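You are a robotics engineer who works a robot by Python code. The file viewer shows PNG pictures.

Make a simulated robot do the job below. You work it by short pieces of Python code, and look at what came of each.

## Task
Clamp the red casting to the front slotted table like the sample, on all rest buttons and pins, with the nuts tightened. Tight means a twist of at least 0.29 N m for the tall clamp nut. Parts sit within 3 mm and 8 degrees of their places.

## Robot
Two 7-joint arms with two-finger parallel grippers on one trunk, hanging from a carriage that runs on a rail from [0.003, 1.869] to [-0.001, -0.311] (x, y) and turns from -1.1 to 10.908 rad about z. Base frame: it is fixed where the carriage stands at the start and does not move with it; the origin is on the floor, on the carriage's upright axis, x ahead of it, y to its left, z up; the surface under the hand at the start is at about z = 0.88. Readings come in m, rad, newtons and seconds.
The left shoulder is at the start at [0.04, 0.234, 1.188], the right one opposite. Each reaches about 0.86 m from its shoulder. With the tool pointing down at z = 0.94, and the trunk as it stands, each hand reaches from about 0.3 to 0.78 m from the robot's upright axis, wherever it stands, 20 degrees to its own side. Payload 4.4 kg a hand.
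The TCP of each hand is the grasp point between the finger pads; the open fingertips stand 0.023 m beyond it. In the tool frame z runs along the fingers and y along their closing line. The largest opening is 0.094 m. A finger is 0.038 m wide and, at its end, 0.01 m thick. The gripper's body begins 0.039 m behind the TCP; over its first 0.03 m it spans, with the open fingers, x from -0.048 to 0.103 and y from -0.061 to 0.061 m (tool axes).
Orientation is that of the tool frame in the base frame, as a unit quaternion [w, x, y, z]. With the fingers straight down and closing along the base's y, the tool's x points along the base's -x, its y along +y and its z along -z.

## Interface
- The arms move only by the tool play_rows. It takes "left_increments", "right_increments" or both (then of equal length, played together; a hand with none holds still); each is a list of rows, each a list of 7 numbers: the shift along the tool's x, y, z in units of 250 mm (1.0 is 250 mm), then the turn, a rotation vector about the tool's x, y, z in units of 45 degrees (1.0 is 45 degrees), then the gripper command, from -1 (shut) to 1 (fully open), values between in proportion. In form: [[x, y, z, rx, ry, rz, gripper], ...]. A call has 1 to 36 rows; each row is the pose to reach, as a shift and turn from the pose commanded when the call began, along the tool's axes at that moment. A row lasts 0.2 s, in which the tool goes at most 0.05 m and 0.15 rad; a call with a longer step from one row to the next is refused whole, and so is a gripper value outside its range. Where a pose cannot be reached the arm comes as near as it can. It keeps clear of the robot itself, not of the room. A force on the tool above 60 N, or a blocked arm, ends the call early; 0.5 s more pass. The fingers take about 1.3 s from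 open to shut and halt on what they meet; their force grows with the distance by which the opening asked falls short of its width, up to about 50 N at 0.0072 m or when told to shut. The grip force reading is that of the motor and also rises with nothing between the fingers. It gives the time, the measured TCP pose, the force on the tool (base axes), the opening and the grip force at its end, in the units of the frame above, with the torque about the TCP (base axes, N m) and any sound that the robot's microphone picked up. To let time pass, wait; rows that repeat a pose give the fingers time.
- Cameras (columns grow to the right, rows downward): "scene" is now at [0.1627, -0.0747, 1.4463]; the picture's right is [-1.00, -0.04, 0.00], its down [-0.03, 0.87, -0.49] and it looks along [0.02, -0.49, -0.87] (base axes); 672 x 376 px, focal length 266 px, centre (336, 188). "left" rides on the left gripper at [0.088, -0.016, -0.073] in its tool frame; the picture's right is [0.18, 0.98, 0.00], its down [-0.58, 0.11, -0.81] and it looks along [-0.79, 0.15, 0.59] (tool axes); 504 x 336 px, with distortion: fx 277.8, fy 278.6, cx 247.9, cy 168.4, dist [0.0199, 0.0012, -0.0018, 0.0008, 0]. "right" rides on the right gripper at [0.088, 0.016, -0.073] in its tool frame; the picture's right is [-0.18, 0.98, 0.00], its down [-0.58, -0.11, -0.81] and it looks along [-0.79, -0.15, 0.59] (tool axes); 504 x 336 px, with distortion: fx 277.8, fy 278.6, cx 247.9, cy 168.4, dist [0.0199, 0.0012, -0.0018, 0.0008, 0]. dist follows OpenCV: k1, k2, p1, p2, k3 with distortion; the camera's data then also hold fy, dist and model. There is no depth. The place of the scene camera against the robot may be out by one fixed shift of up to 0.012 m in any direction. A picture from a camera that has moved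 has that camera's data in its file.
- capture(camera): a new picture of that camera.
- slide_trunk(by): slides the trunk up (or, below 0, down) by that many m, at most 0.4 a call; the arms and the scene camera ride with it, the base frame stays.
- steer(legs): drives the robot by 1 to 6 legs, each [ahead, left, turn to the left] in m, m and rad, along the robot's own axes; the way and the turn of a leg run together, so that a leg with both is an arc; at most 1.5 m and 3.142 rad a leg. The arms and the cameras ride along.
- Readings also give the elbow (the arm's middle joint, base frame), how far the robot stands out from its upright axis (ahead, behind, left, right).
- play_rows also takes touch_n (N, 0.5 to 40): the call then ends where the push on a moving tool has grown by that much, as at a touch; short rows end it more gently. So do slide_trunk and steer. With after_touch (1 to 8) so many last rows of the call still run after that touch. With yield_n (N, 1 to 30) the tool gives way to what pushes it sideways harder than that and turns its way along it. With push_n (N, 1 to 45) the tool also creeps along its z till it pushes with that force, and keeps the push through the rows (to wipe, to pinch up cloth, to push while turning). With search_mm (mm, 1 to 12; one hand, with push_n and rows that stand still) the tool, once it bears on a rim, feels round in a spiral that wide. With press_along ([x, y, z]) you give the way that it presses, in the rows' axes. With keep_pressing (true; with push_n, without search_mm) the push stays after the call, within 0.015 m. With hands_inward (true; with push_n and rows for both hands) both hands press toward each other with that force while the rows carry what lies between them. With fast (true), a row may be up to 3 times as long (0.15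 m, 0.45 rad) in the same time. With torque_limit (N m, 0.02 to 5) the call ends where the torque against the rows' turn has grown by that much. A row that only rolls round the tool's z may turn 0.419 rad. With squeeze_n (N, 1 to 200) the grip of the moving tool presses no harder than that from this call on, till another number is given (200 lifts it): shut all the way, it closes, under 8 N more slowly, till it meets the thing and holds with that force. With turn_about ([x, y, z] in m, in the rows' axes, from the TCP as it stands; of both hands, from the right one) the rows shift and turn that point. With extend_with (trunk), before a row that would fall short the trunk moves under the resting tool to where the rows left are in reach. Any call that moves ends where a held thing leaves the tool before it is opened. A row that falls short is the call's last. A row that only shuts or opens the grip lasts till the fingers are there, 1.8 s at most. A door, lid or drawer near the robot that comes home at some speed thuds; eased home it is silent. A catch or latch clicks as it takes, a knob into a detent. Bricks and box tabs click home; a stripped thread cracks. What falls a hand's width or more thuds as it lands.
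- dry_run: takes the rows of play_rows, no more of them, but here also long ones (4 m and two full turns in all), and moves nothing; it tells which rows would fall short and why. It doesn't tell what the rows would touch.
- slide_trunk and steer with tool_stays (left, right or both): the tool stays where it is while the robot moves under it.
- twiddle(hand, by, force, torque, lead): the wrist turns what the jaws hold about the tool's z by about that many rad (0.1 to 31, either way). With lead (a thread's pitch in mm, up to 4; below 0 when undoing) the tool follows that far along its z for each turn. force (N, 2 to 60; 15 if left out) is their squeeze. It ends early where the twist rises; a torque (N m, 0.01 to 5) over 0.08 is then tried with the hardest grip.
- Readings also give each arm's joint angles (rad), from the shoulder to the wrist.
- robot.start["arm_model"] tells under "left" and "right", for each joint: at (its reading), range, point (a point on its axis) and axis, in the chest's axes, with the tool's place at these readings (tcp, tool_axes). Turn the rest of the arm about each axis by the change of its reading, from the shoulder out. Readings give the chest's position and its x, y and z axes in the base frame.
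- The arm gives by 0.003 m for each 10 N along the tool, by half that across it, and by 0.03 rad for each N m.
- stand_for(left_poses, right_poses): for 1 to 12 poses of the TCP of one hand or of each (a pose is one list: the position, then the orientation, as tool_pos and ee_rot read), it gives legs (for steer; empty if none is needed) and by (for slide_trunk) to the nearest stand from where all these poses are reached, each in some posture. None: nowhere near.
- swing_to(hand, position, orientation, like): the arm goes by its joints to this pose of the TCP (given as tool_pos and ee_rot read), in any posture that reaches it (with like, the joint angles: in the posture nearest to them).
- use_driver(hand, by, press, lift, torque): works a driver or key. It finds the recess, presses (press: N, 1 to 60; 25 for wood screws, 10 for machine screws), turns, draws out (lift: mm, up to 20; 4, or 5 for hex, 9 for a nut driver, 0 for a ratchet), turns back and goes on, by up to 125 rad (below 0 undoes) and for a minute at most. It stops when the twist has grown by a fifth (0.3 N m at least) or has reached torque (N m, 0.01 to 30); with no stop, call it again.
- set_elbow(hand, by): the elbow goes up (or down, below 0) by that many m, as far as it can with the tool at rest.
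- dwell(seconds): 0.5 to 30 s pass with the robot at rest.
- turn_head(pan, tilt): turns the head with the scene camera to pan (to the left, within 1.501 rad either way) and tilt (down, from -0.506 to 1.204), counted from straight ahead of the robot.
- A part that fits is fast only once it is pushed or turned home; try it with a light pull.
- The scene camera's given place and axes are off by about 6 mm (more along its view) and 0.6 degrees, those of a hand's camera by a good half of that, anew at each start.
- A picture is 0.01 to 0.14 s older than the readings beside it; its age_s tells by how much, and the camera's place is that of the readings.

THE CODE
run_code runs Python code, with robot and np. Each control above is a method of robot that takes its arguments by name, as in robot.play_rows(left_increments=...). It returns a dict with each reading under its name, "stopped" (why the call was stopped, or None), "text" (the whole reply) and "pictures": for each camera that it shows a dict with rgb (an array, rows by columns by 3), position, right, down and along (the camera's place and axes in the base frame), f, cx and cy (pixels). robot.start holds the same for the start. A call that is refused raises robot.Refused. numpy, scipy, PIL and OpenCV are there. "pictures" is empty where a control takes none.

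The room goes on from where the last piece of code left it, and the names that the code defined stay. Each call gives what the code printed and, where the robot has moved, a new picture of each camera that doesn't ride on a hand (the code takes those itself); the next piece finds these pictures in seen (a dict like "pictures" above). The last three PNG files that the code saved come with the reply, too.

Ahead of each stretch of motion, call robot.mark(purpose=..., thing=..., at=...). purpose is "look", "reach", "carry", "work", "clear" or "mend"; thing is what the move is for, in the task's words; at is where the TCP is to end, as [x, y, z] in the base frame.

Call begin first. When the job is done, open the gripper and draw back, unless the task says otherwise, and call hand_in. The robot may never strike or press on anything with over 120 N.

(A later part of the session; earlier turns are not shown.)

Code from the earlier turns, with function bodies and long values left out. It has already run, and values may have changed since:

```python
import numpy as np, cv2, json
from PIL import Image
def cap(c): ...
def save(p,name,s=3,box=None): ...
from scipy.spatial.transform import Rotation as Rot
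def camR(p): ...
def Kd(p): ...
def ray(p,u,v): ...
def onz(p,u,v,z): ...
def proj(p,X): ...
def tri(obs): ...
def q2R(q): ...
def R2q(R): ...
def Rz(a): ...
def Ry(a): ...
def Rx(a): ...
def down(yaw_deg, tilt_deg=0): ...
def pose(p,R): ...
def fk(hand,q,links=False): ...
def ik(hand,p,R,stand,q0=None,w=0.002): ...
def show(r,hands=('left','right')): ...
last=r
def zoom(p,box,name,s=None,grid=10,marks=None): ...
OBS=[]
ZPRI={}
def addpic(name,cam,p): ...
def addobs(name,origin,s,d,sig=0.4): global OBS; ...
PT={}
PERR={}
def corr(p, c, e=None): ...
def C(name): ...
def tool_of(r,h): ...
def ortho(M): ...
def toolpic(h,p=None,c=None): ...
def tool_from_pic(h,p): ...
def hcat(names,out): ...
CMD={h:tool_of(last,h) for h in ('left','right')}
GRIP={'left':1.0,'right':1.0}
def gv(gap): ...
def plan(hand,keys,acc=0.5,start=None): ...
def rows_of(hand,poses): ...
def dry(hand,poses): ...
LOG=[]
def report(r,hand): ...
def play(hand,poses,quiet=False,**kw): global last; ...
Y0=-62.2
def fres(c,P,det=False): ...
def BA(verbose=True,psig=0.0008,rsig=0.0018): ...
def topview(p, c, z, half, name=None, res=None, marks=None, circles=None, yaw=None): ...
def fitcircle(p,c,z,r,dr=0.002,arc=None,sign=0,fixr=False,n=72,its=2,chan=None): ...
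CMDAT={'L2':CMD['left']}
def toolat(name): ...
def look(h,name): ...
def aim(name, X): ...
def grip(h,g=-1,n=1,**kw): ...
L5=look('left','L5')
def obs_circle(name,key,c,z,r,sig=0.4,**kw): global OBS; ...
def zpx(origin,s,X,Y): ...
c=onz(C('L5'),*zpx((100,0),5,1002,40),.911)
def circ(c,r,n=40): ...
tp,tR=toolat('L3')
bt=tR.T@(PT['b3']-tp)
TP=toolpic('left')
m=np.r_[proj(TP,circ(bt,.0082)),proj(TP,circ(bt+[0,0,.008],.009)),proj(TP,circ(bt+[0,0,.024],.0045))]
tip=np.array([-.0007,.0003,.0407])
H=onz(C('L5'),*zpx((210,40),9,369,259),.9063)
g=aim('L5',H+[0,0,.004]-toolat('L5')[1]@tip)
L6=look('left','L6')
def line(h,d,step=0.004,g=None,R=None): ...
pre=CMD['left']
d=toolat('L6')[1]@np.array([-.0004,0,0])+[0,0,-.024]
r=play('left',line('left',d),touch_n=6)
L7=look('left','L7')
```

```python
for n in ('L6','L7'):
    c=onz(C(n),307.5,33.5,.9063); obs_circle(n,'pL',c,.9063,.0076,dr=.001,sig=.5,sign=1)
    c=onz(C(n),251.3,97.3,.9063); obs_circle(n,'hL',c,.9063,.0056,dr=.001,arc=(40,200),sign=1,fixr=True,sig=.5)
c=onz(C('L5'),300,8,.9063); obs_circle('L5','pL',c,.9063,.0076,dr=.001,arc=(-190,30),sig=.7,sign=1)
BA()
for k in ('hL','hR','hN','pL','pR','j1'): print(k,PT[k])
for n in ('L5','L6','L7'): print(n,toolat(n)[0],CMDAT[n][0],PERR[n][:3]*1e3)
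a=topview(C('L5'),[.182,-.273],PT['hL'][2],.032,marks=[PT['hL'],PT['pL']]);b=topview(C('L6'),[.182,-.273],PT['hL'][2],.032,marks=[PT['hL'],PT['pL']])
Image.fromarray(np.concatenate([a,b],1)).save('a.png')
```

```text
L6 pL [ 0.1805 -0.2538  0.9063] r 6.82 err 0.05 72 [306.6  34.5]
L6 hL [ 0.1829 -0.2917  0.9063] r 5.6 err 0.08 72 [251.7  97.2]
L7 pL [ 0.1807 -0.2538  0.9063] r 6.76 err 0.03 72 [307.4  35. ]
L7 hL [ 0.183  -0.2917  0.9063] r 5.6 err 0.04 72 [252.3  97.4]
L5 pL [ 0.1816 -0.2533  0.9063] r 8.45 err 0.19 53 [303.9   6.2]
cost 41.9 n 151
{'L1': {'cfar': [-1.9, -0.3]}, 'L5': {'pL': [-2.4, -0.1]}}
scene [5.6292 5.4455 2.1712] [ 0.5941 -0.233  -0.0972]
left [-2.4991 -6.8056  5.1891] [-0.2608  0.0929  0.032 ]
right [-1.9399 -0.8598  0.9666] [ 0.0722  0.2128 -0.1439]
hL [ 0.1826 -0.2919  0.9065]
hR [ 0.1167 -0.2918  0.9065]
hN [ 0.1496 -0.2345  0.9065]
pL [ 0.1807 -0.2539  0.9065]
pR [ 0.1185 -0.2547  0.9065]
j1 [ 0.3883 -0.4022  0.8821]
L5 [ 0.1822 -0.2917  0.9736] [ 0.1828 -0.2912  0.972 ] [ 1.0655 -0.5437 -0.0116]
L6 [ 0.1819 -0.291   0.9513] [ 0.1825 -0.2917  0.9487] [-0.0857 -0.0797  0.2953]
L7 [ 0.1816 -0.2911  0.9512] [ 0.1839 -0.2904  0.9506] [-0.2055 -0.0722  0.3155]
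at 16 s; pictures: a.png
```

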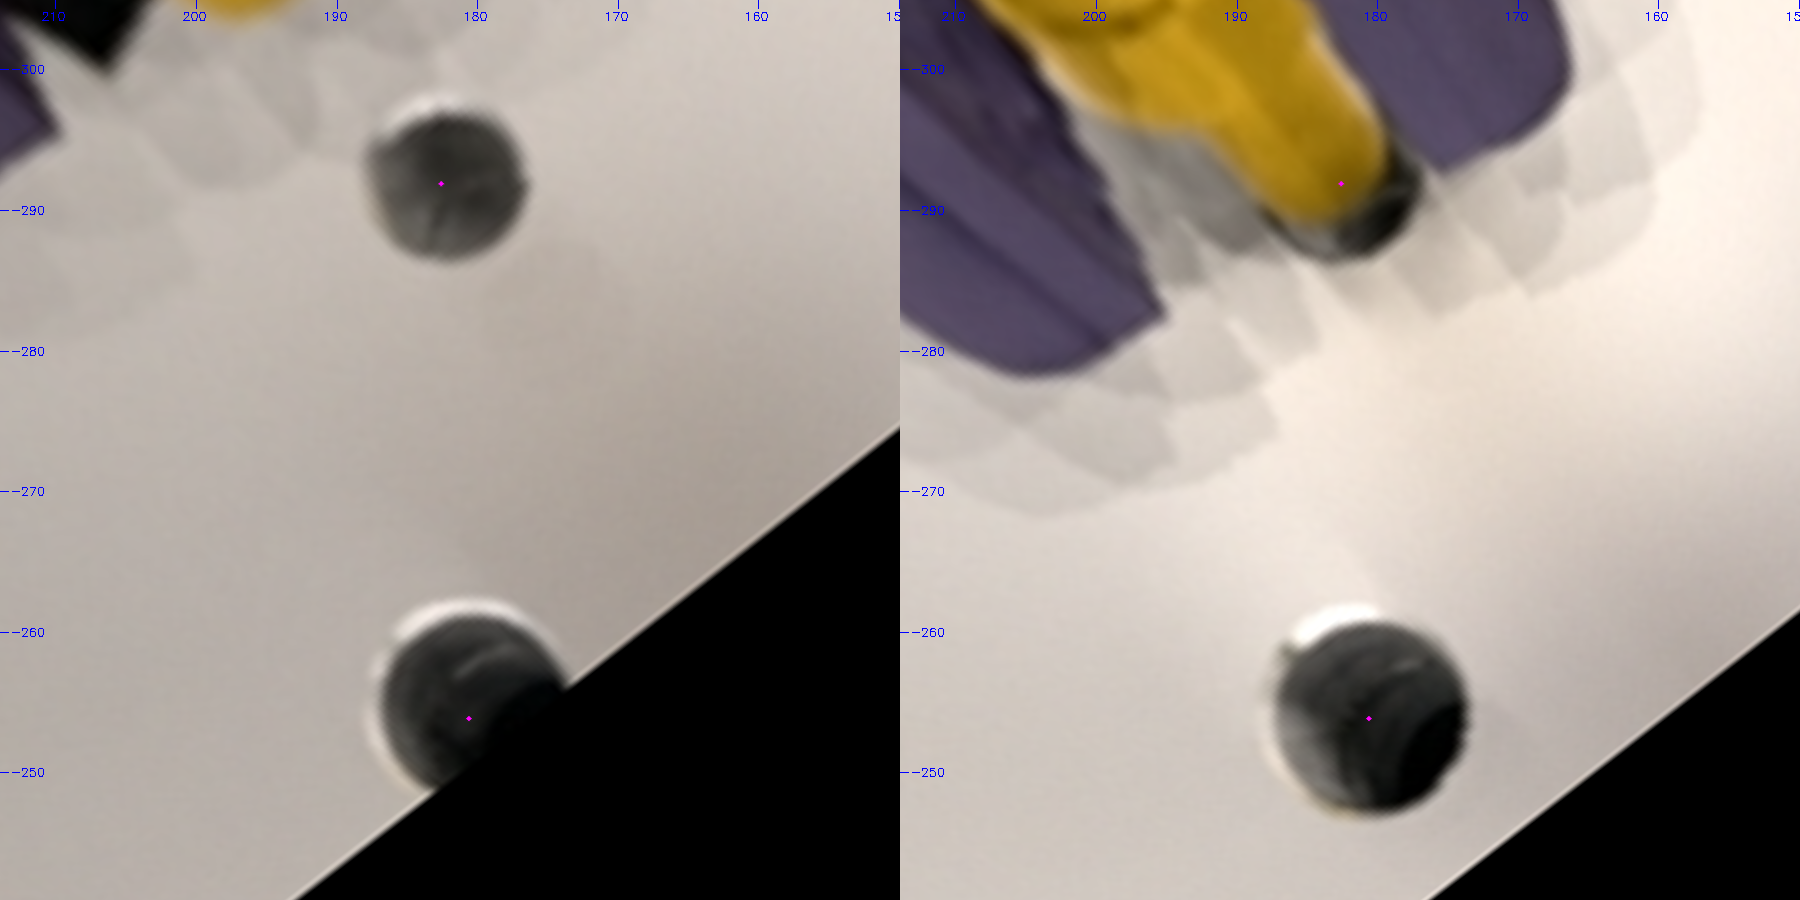

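```python
CMD['left']=(pre[0].copy(),pre[1])
p,R=CMD['left']
r=play('left',[(p,R,-1)]*2,push_n=10,search_mm=3)
print(r['text'].split('right_tool_pos')[0]); print(r['text'].split('head pan')[1])
L8=look('left','L8'); print(toolat('L8')[0])
zoom(L8,(170,20,350,180),'a.png')
```

```text
left t 19.6 stop: stopped in row 2 (left hand): it sank and bears again, or is held from two sides; the commanded pose is now the measured one | pos [ 0.1817 -0.2893  0.9336] meas-cmd mm [ -0.8   2.4 -15.1] rot mrad [ 4.8 -7.6 -3.8] | F [-0.2, 0.8, 0.3] T [-0.01, -0.01, 0.0] gap 0.016 grip 49.8
  + left_mean force [-0.84, 2.18, 5.24]
  + right_mean force [-0.03, 0.07, -0.02]
  + left joints allow a turn about the tool's z of [4.712, -1.396]
  + the left tool went since the first touch [-0.0011, 0.0007, -0.0151]
  + stopped in row 2 (left hand) it sank and bears again, or is held from two sides; the commanded pose is now the measured one
time: 19.6
left_tool_pos: [0.1817, -0.2893, 0.9336]
left_ee_rot: [0.002, 0.518, 0.855, 0.004]
left_contact_force: [-0.2, 0.8, 0.3]
left_mean force: [-0.84, 2.18, 5.24]
left_wrist_torque: [-0.01, -0.01, 0.0]
left_finger_gap: 0.016
left_grip_force: 49.8
left_joint angles: [1.349, 0.358, -1.625, 2.089, 1.326, -1.569, 1.735]
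left_elbow: [0.4801, -0.1608, 1.1063]

, tilt: [-0.421, 1.15]
stopped in row 2 (left hand): it sank and bears again, or is held from two sides; the commanded pose is now the measured one
[ 0.1808 -0.2885  0.9341]
at 20 s; pictures: scene, a.png
```

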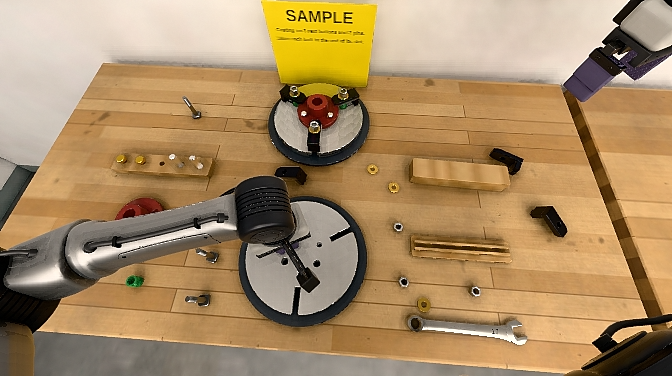

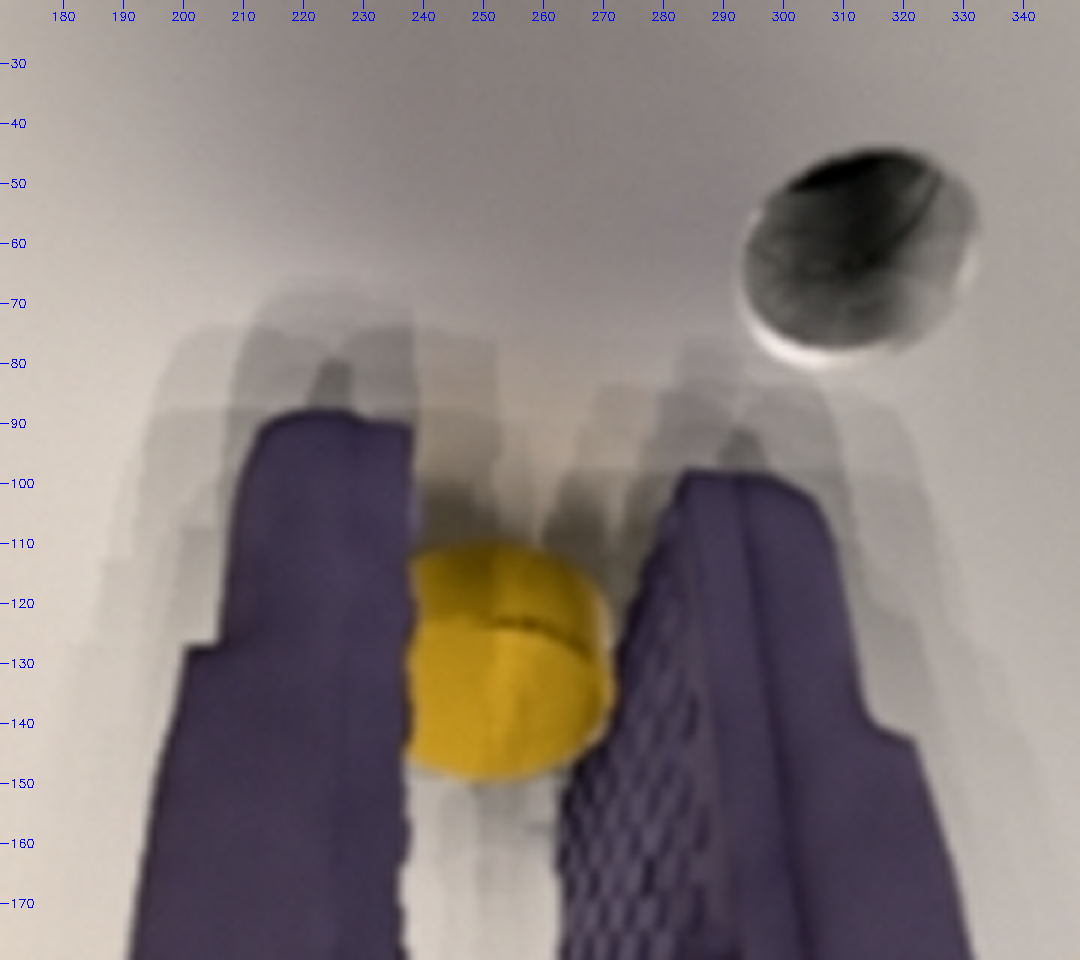

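```python
def sync(h):
    # after a stop that made the measured pose the commanded one
    p1,R1_=tool_of(last,h); p2,R2=tool_from_pic(h,cap(h))
    CMD[h]=((p1+p2)/2,ortho(R1_+2*R2))
def play(hand,poses,quiet=False,**kw):
    global last
    for i in range(0,len(poses),36):
        ch=poses[i:i+36]; c0=CMD[hand]
        r=robot.play_rows(**{hand+'_increments':rows_of(hand,ch)},**kw); last=r
        CMD[hand]=(np.array(ch[-1][0]),ch[-1][1]); GRIP[hand]=ch[-1][2]
        LOG.append((hand,CMD[hand],r)); st=r['stopped'] or ''
        if "row's line" in st:
            m=tool_of(r,hand)[0]; pts=[c0]+[(a,b) for a,b,_ in ch]; best=None
            for (a,Ra),(b,Rb) in zip(pts[:-1],pts[1:]):
                d=b-a; u=np.clip((m-a)@d/max(d@d,1e-12),0,1); q=a+u*d; e=np.linalg.norm(q-m)
                if best is None or e<best[0]: best=(e,q,ortho(Ra*(1-u)+Rb*u))
            CMD[hand]=best[1:]
        elif st or 'push_n' in kw or 'yield_n' in kw: sync(hand)
        if not quiet: report(r,hand)
        if st: break
    return r
def report(r,hand):
    p,R=tool_of(r,hand); pc,Rc=CMD[hand]
    print(hand,'t',r['time'],'stop:',r['stopped'],'| pos',p,'meas-cmd mm',np.round((p-pc)*1e3,1),'rot mrad',np.round(Rot.from_matrix(R@Rc.T).as_rotvec()*1e3,1),'| F',r[hand+'_contact_force'],'T',r[hand+'_wrist_torque'],'gap',r[hand+'_finger_gap'],'grip',r[hand+'_grip_force'],'j7',r[hand+'_joint angles'][6])
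    for k in r:
        if k not in robot.start and not k.startswith('stopped') and 'allow a turn' not in k and not k.startswith('right_mean' if hand=='left' else 'left_mean'): print('  +',k,r[k])
sync('left'); CMDAT['L8']=CMD['left']
ZPL=0.908
ZPRI['hL']=(ZPL,0.0005)
robot.mark(purpose='clear',thing='rest button',at=[0.181,-0.289,0.99])
r=grip('left',gv(.029))
p0=CMD['left'][0]; t=PT['b2']+[0,0,.0165]
robot.mark(purpose='reach',thing='rest button',at=[float(x) for x in t])
r=play('left',plan('left',[dict(p=[p0[0],p0[1],1.0],R=down(Y0),v=.15,r=.045),dict(p=[t[0],t[1],1.0],r=.04),dict(p=t+[0,0,.02],v=.12,r=0),dict(p=t,v=.05)]))
L9=look('left','L9'); S2=cap('scene'); print(toolat('L9')[0])
zoom(L9,(130,0,430,220),'a.png',marks=proj(C('L9'),[PT[k] for k in ('b1','b2','b3','p1','p2','tb3')]))
zoom(S2,(230,190,380,330),'b.png')
```

```text
left t 20.4 stop: None | pos [ 0.1817 -0.2893  0.9336] meas-cmd mm [ 0.5 -0.4 -0.2] rot mrad [-0.2 -0.9 -0.3] | F [0.4, 0.1, -0.7] T [0.02, -0.02, 0.02] gap 0.0295 grip 0.2 j7 1.735
  + left_mean force [-0.08, 0.3, 0.39]
left t 24.2 stop: None | pos [ 0.5455 -0.4573  0.9287] meas-cmd mm [ 1.3 -0.9  0.4] rot mrad [ 1.   1.7 -3.8] | F [1.2, 0.1, 0.0] T [0.03, 0.02, -0.01] gap 0.0295 grip 0.2 j7 0.469
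[ 0.5447 -0.4575  0.9293]
at 24 s; pictures: scene, a.png, b.png
```

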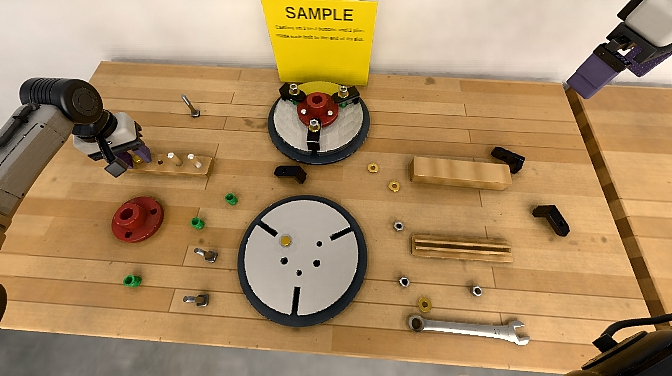

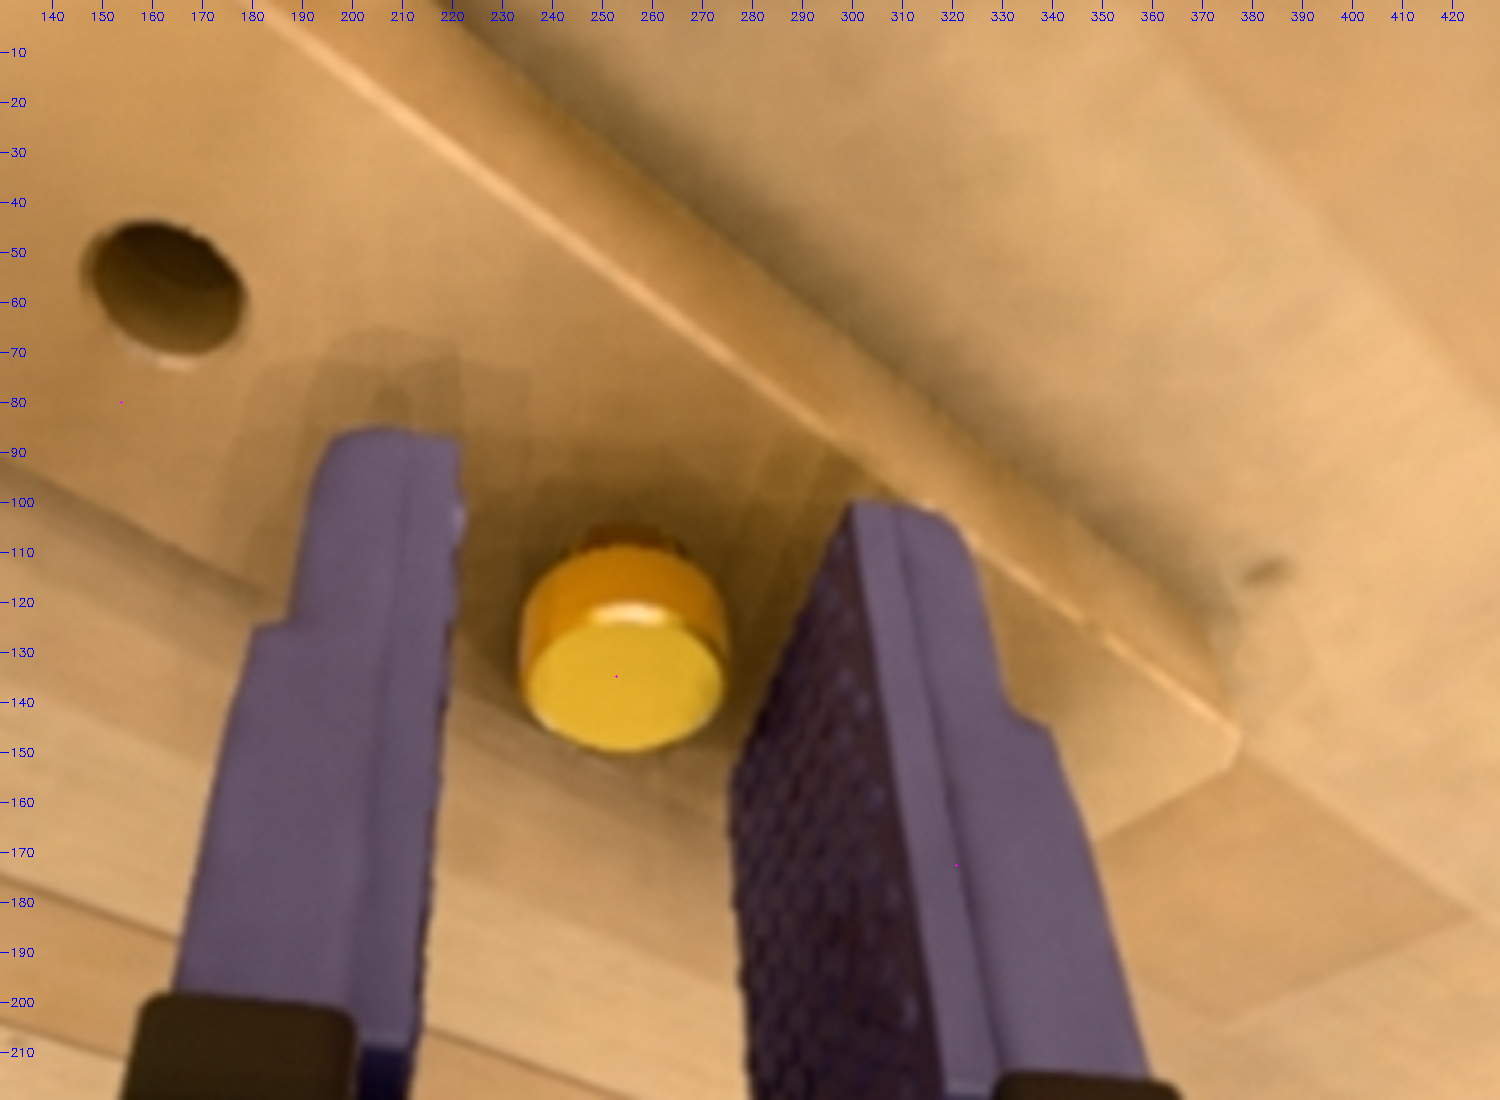

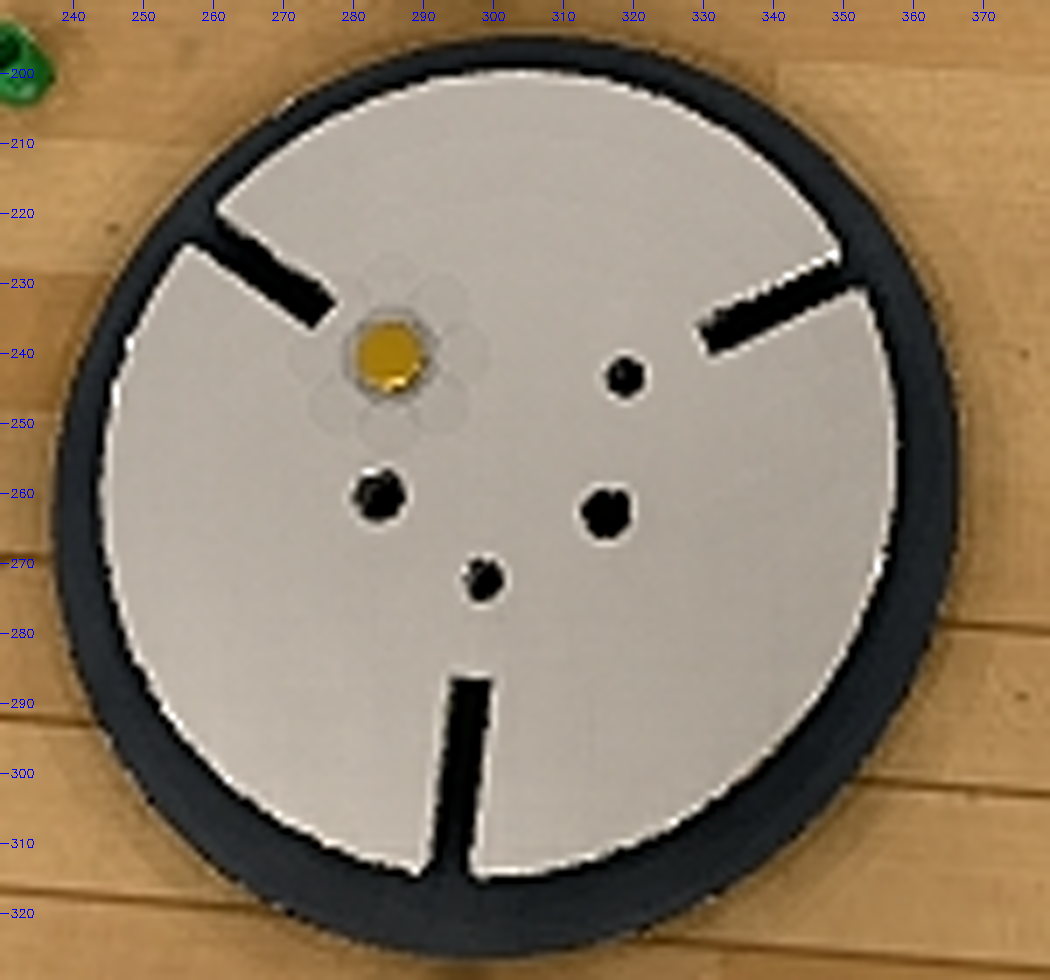

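```python
addobs('L9',(130,0),5,dict(b2=(626,686)),0.6)
def findhole(name,key,r0,z=None,rad=0.012):
    z=ZPL if z is None else z
    p=C(name); c=np.r_[PT[key][:2],z]
    im=topview(p,c,z,rad).astype(float).mean(2)[25:,45:]; res=2*rad/900
    th=(np.percentile(im,3)+np.percentile(im,80))/2; m=(im<th).astype(np.uint8)
    n,lab,st,cen=cv2.connectedComponentsWithStats(m); 
    best=min(range(1,n),key=lambda i:np.hypot(cen[i][0]+45-450,cen[i][1]+25-450)+1e4*(st[i,4]<8000))
    c2=np.array([c[0]-(cen[best][0]+45-449.5)*res,c[1]+(cen[best][1]+25-449.5)*res,z])
    X,rr,e,nn=fitcircle(p,c2,z,r0,dr=.0012,sign=1)
    v=X-p['position']; v[2]=0; X=X+0.00045*v/np.linalg.norm(v)   # the bright far chamfer hides part of the rim
    print(key,'hole at',X,'r',round(rr*1e3,2),'err',round(e,2),'was',PT[key]); return X
def setobs(name,key,X,sig=.5):
    global OBS
    uv=proj(C(name),X)[0]; OBS=[o for o in OBS if not(o[0]==name and o[1]==key)]; OBS.append((name,key,uv[0],uv[1],sig))
def carry(h,t,zc,R=None,out=.025,g=None,vend=.1):
    p0=CMD[h][0]; k=dict(p=[t[0],t[1],zc],r=.035)
    if R is not None: k['R']=R
    if g is not None: k['g']=g
    return plan(h,[dict(p=p0+[0,0,out],v=.06,r=0),dict(p=[p0[0],p0[1],zc],v=.15,r=.04),k,dict(p=t,v=vend)])
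r=grip('left'); assert 0.013<r['left_finger_gap']<0.019
robot.mark(purpose='carry',thing='rest button',at=[0.116,-0.291,0.934])
r=play('left',carry('left',np.r_[PT['hR'][:2]+[-.0005,.001],0.968],1.015,R=down(Y0)))
L10=look('left','L10'); H=findhole('L10','hR',.0051)
zoom(L10,(150,0,370,170),'a.png',marks=np.r_[proj(C('L10'),circ(H,.0057)),proj(TP,circ(tip,.0045,12))])
print(toolat('L10')[0])
```

```text
left t 24.9 stop: None | pos [ 0.5455 -0.4574  0.9287] meas-cmd mm [ 1.3 -1.   0.4] rot mrad [ 1.   1.7 -3.8] | F [-0.9, -0.1, 1.0] T [-0.03, 0.04, 0.01] gap 0.0157 grip 50.0 j7 0.469
  + left_mean force [0.34, -0.09, 0.07]
left t 29.0 stop: None | pos [ 0.1156 -0.2918  0.9708] meas-cmd mm [-0.6 -1.   2.8] rot mrad [ 0.4  4.5 -3.8] | F [0.4, 0.2, 0.3] T [0.01, -0.02, -0.01] gap 0.0158 grip 50.2 j7 1.883
hR hole at [ 0.1166 -0.291   0.908 ] r 5.29 err 0.11 was [ 0.1167 -0.2918  0.9065]
[ 0.1161 -0.2918  0.9698]
at 29 s; pictures: scene, a.png
```

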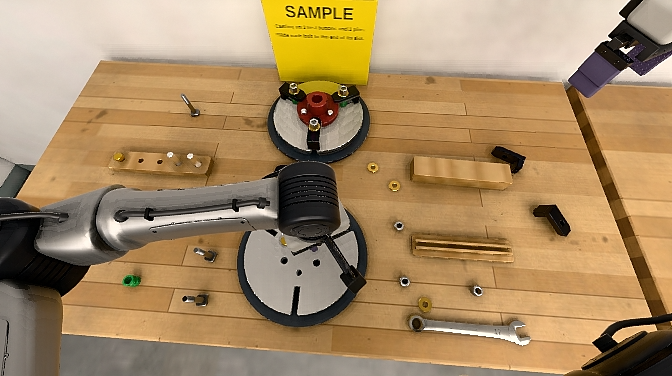

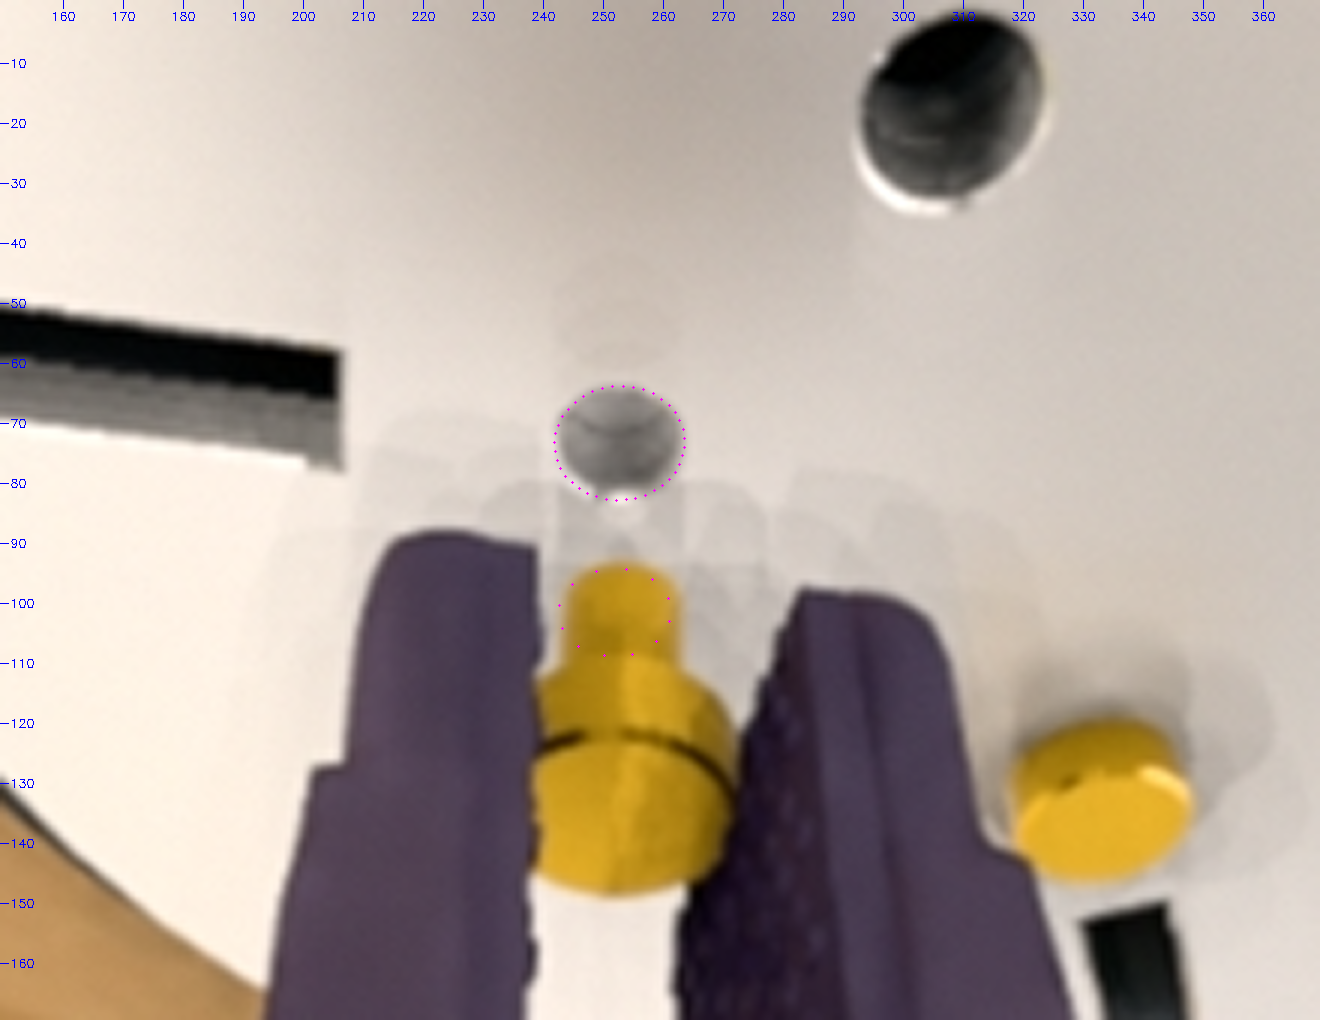

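```python
setobs('L10','hR',H)
def insert(h,name,H,tip,push=10,mm=3,gap=.002):
    g=aim(name,np.array(H)+[0,0,gap]-toolat(name)[1]@tip)
    play(h,plan(h,[dict(p=g,v=.05)]))
    p,R=CMD[h]; return play(h,[(p,R,GRIP[h])]*2,push_n=push,search_mm=mm)
tip=np.array([-.0005,.0006,.0407])
r=insert('left','L10',H,tip)
L11=look('left','L11'); zoom(L11,(150,0,370,170),'a.png')
assert CMD['left'][0][2]<0.9355
def release_and_reach(h,thing,t,gap,zc,R,thing2,gap2=None,slow=.02):
    p0=CMD[h][0]
    robot.mark(purpose='clear',thing=thing,at=[float(p0[0]),float(p0[1]),zc])
    grip(h,gv(gap),quiet=True)
    robot.mark(purpose='reach',thing=thing2,at=[float(x) for x in t])
    return play(h,plan(h,[dict(p=[p0[0],p0[1],zc],v=.15,r=.04),dict(p=[t[0],t[1],zc],R=R,g=gv(gap2 or gap),r=.04),dict(p=np.array(t)+[0,0,slow],v=.12,r=0),dict(p=t,v=.05)]))
r=release_and_reach('left','rest button',PT['b1']+[0,0,.0165],.029,1.0,down(Y0),'rest button')
L12=look('left','L12'); print(toolat('L12')[0])
zoom(L12,(130,0,430,220),'b.png',marks=proj(C('L12'),[PT[k] for k in ('b1','p1','p2','tb3')]))
```

```text
left t 30.0 stop: None | pos [ 0.1172 -0.291   0.9493] meas-cmd mm [ 1.2 -0.9  0.4] rot mrad [ 1.   1.7 -3.8] | F [-0.9, 0.2, 0.2] T [0.0, -0.02, 0.03] gap 0.0158 grip 49.8 j7 1.876
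left t 38.6 stop: stopped in row 2 (left hand): it sank and bears again, or is held from two sides; the commanded pose is now the measured one | pos [ 0.1163 -0.2894  0.9345] meas-cmd mm [ 0.5 -0.2  0.4] rot mrad [ 0.3 -2.3  0.5] | F [3.4, -2.9, 2.3] T [-0.03, -0.05, 0.02] gap 0.0164 grip 50.2 j7 1.906
  + left_mean force [0.82, 1.28, 6.42]
  + the left tool went since the first touch [-0.0006, 0.0012, 0.0001]
left t 44.4 stop: None | pos [ 0.5864 -0.4558  0.9219] meas-cmd mm [-2.7  0.9 -6.5] rot mrad [ 4.5 11.3  1.7] | F [-0.4, -0.3, -0.3] T [0.0, 0.04, 0.03] gap 0.0293 grip 0.1 j7 0.314
[ 0.5864 -0.4542  0.9234]
at 44 s; pictures: scene, a.png, b.png
```

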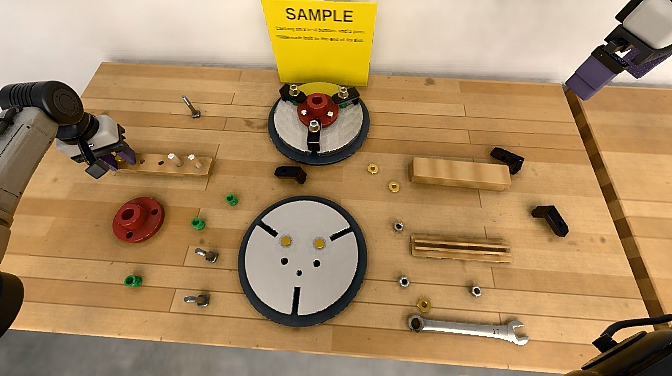

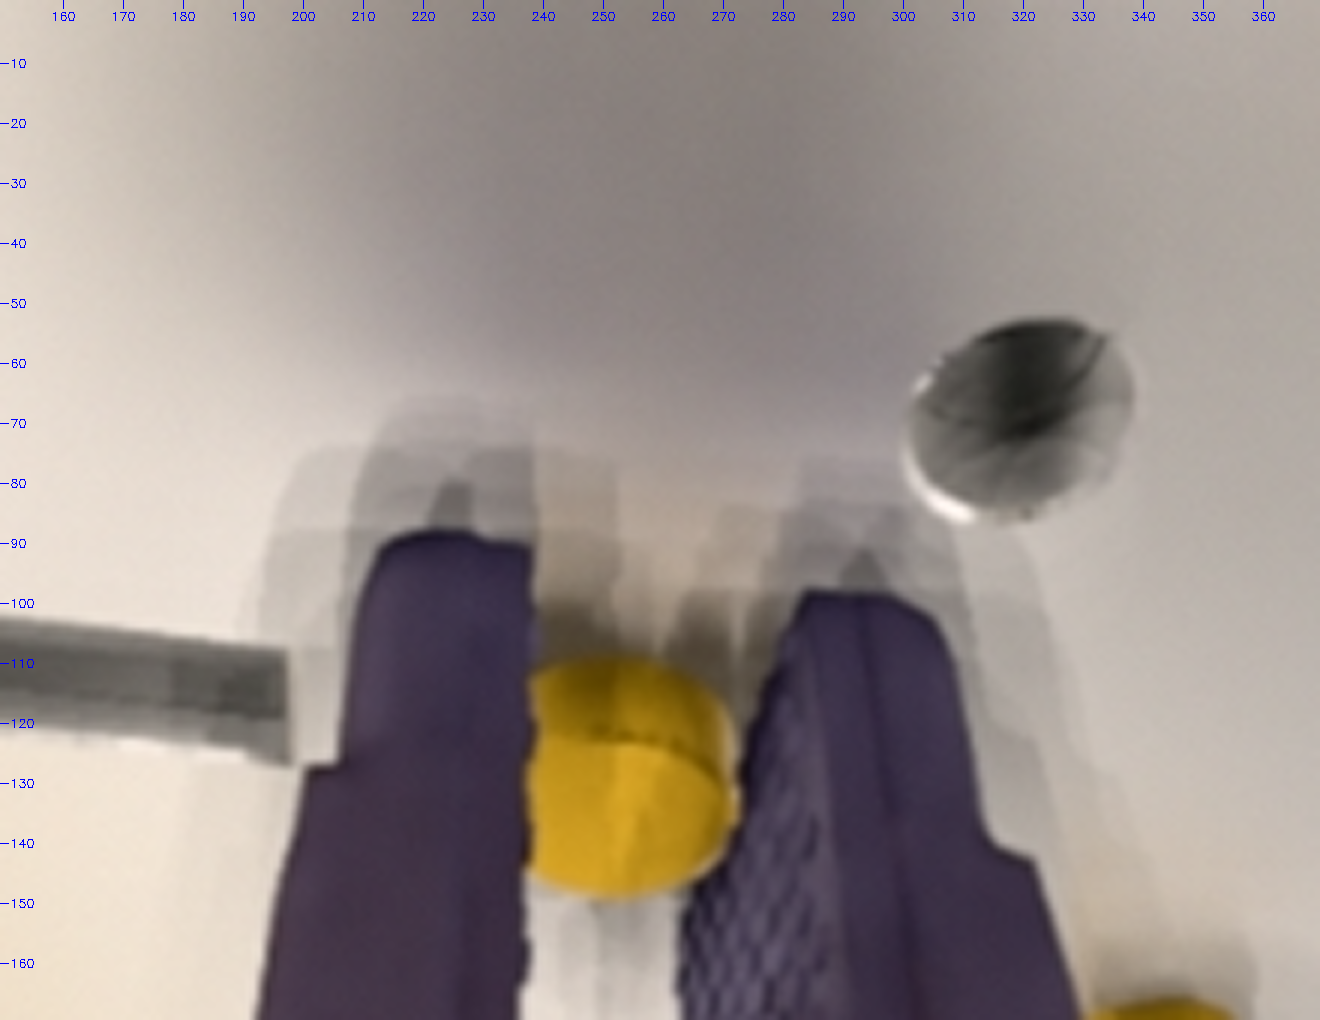

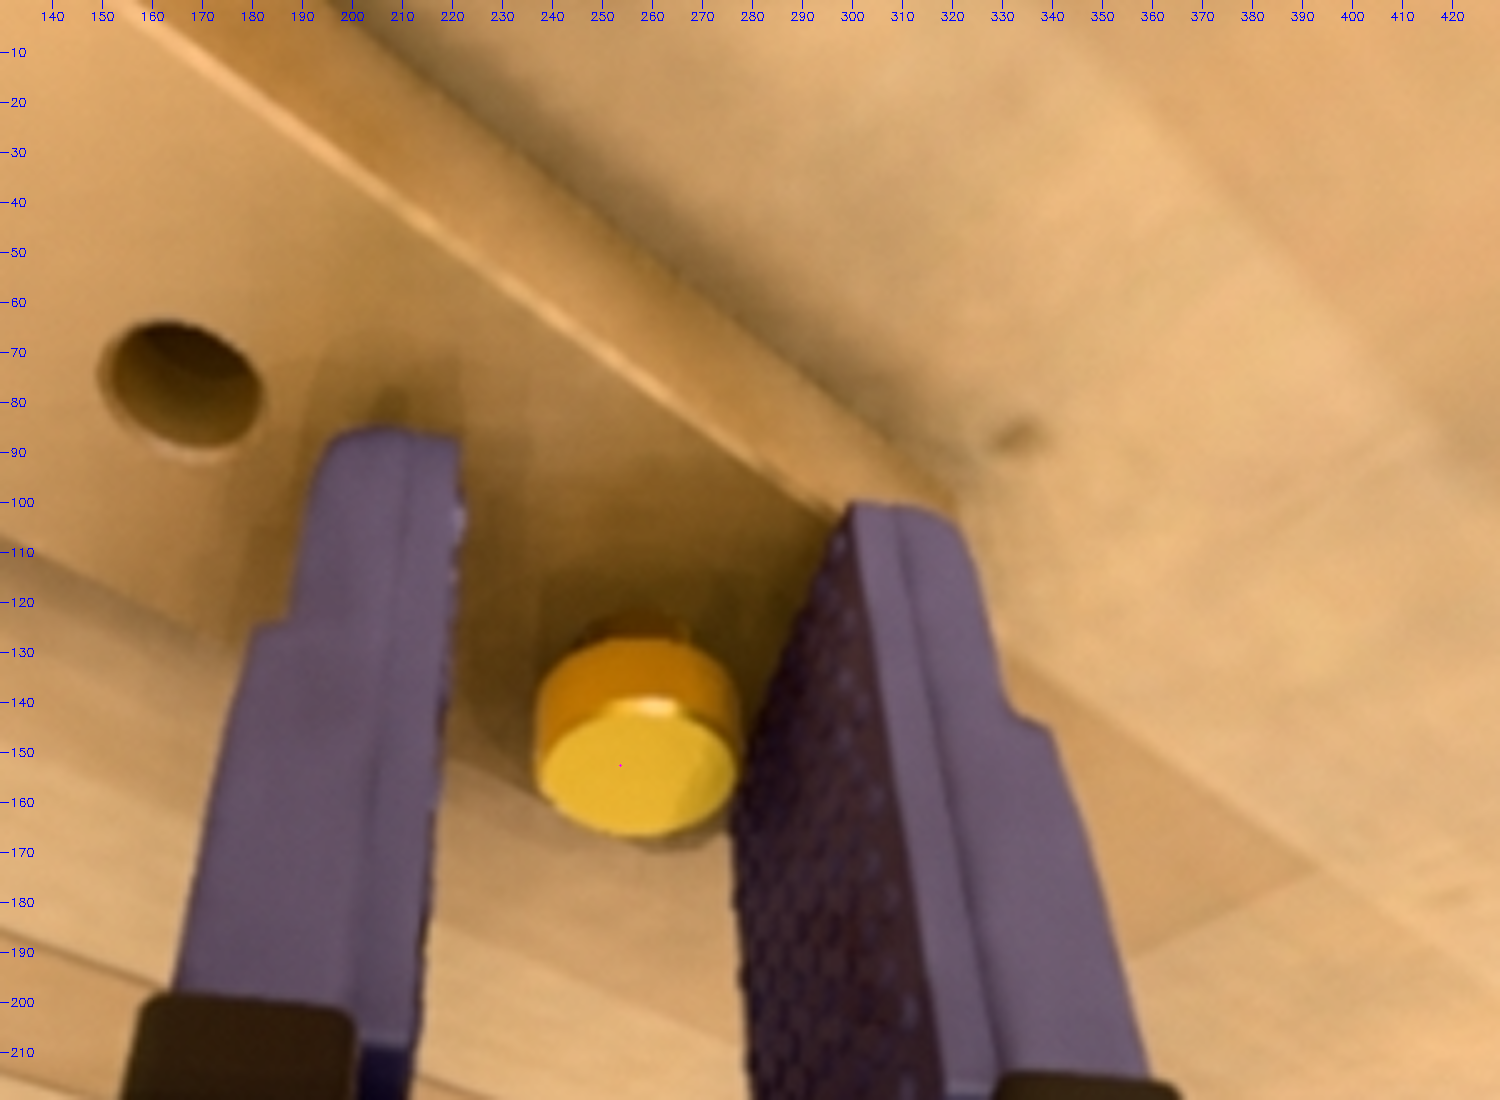

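```python
# filter for the commanded pose: rows are relative to it, so its tilt must be known before long moves
KP={h:np.diag([1e-3]*3+[4e-3]*3)**2 for h in ('left','right')}
def skew(d): return np.array([[0,-d[2],d[1]],[d[2],0,-d[0]],[-d[1],d[0],0]])
def kf_move(h,d):
    F=np.eye(6); F[:3,3:]=-skew(d); KP[h]=F@KP[h]@F.T+np.diag([1e-4]*3+[3e-4]*3)**2
def kf_update(h,r):
    p,R=tool_of(r,h); pc,Rc=CMD[h]
    y=np.r_[p-pc,Rot.from_matrix(R@Rc.T).as_rotvec()]; N=np.diag([1e-3]*3+[3.5e-3]*3)**2
    K=KP[h]@np.linalg.inv(KP[h]+N); x=K@y; KP[h]=(np.eye(6)-K)@KP[h]
    CMD[h]=(pc+x[:3],Rot.from_rotvec(x[3:]).as_matrix()@Rc)
def kf_reset(h,s=1.): KP[h]=np.diag([3e-3*s]*3+[15e-3*s]*3)**2
def play(hand,poses,quiet=False,free=True,**kw):
    global last
    for i in range(0,len(poses),36):
        ch=poses[i:i+36]; c0=CMD[hand]
        r=robot.play_rows(**{hand+'_increments':rows_of(hand,ch)},**kw); last=r
        CMD[hand]=(np.array(ch[-1][0]),ch[-1][1]); GRIP[hand]=ch[-1][2]
        LOG.append((hand,CMD[hand],r)); st=r['stopped'] or ''; upd=False
        if "row's line" in st:
            m=tool_of(r,hand)[0]; pts=[c0]+[(a,b) for a,b,_ in ch]; best=None
            for (a,Ra),(b,Rb) in zip(pts[:-1],pts[1:]):
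                d=b-a; u=np.clip((m-a)@d/max(d@d,1e-12),0,1); q=a+u*d; e=np.linalg.norm(q-m)
                if best is None or e<best[0]: best=(e,q,ortho(Ra*(1-u)+Rb*u))
            CMD[hand]=best[1:]; KP[hand][:3,:3]+=np.eye(3)*1e-6
        elif st or 'push_n' in kw or 'yield_n' in kw: sync(hand); kf_reset(hand)
        else:
            kf_move(hand,CMD[hand][0]-c0[0]); upd=free and np.linalg.norm(r[hand+'_contact_force'][:2])<2 and -9<r[hand+'_contact_force'][2]<2
        if not quiet: report(r,hand)
        if upd: kf_update(hand,r)
        if st: break
    return r
sync('left'); CMDAT['L12']=CMD['left']
B=onz(C('L12'),*zpx((130,0),5,638,773),PT['b1'][2]); print(B,toolat('L12')[0])
r=play('left',plan('left',[dict(p=aim('L12',B+[0,0,.0175]),R=down(Y0),v=.04)]))
r=grip('left'); assert 0.013<r['left_finger_gap']<0.019
robot.mark(purpose='carry',thing='rest button',at=[0.149,-0.233,0.934])
r=play('left',carry('left',np.r_[PT['hN'][:2]+[-.0005,.001],0.97],1.02,R=down(Y0)))
L13=look('left','L13'); H=findhole('L13','hN',.0051)
zoom(L13,(150,0,370,170),'a.png',marks=np.r_[proj(C('L13'),circ(H,.0057)),proj(TP,circ(tip,.0045,12))])
print(toolat('L13')[0])
```

```text
[ 0.5909 -0.4564  0.9119] [ 0.5864 -0.4542  0.9234]
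left t 45.3 stop: None | pos [ 0.5919 -0.4555  0.9289] meas-cmd mm [1.  1.7 0.3] rot mrad [-2.1 -3.4  1.7] | F [0.6, -0.2, -0.4] T [0.05, 0.01, 0.02] gap 0.0293 grip 0.1 j7 0.307
left t 46.0 stop: None | pos [ 0.5915 -0.4559  0.9287] meas-cmd mm [ 0.1  0.5 -0. ] rot mrad [-0.9 -1.5  0.7] | F [0.1, 0.4, 0.6] T [-0.01, -0.01, 0.0] gap 0.0158 grip 50.0 j7 0.307
  + left_mean force [-0.08, -0.08, -0.12]
left t 50.2 stop: None | pos [ 0.1504 -0.2336  0.9714] meas-cmd mm [ 1.3 -0.1  1.4] rot mrad [ 3.1  5.1 -5.5] | F [0.4, -0.6, -0.5] T [0.0, 0.0, 0.02] gap 0.0157 grip 49.7 j7 1.957
hN hole at [ 0.1496 -0.2331  0.908 ] r 5.16 err 0.06 was [ 0.1496 -0.2345  0.9065]
[ 0.1499 -0.2338  0.971 ]
at 50 s; pictures: scene, a.png
```

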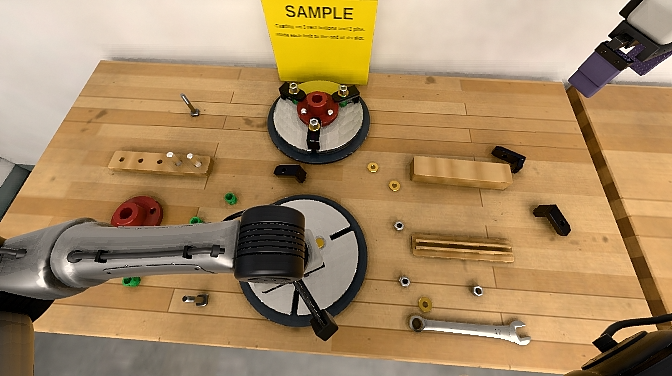

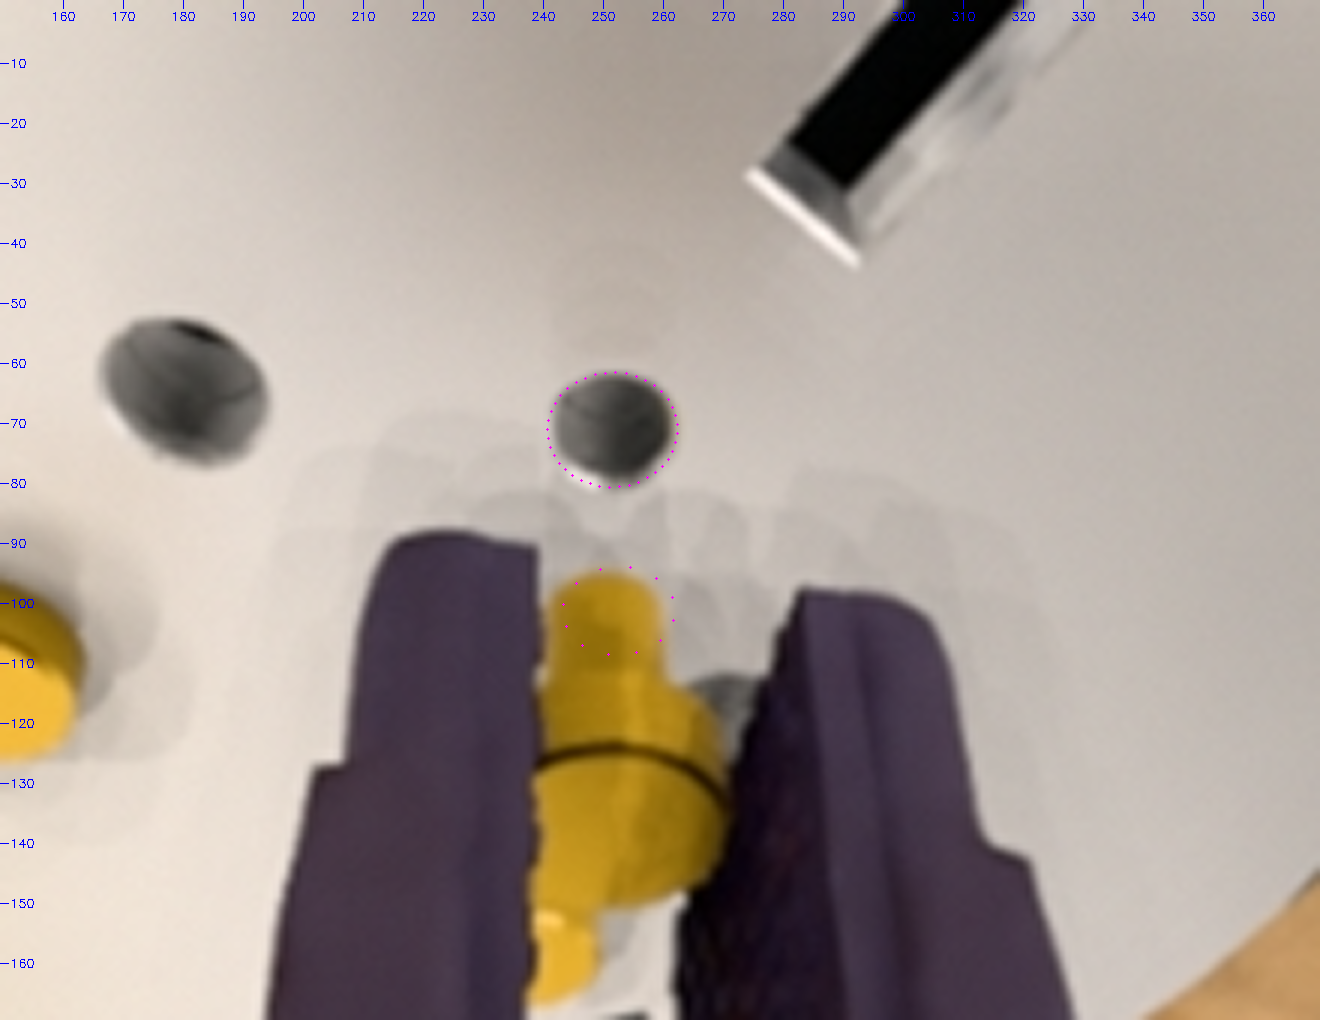

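```python
setobs('L13','hN',H)
HpR=findhole('L13','pR',.0068); setobs('L13','pR',HpR)
def insert(h,name,H,tip,depth,touch=12,push=10,mm=3,tol=.003,over=.003):
    g=aim(name,np.array(H)-toolat(name)[1]@tip); off=toolat(name)[0]-CMDAT[name][0]
    zseat=(g+off)[2]-depth
    r=play(h,plan(h,[dict(p=g+[0,0,.006],v=.025,r=.003),dict(p=g+[0,0,-depth-over],v=.02)]),touch_n=touch,free=False)
    z=tool_of(r,h)[0][2]; print('z',z,'seat',zseat)
    if z>zseat+tol:
        p,R=CMD[h]; r=play(h,[(p,R,GRIP[h])]*2,push_n=push,search_mm=mm); z=tool_of(r,h)[0][2]; print('z',z,'seat',zseat)
    return z-zseat
tip=np.array([-.0013,-.0005,.0403])
e=insert('left','L13',H,tip,.015)
L14=look('left','L14'); zoom(L14,(130,0,370,190),'a.png')
```

```text
pR hole at [ 0.1186 -0.253   0.908 ] r 6.69 err 0.1 was [ 0.1185 -0.2547  0.9065]
left t 52.5 stop: None | pos [ 0.1497 -0.2323  0.9336] meas-cmd mm [ 0.4 -1.1  3.1] rot mrad [-1.8  0.9 -6.9] | F [0.1, -0.6, 6.0] T [0.0, 0.0, -0.03] gap 0.0154 grip 50.4 j7 1.939
z 0.9336 seat 0.9333044076074346
at 53 s; pictures: scene, a.png
```

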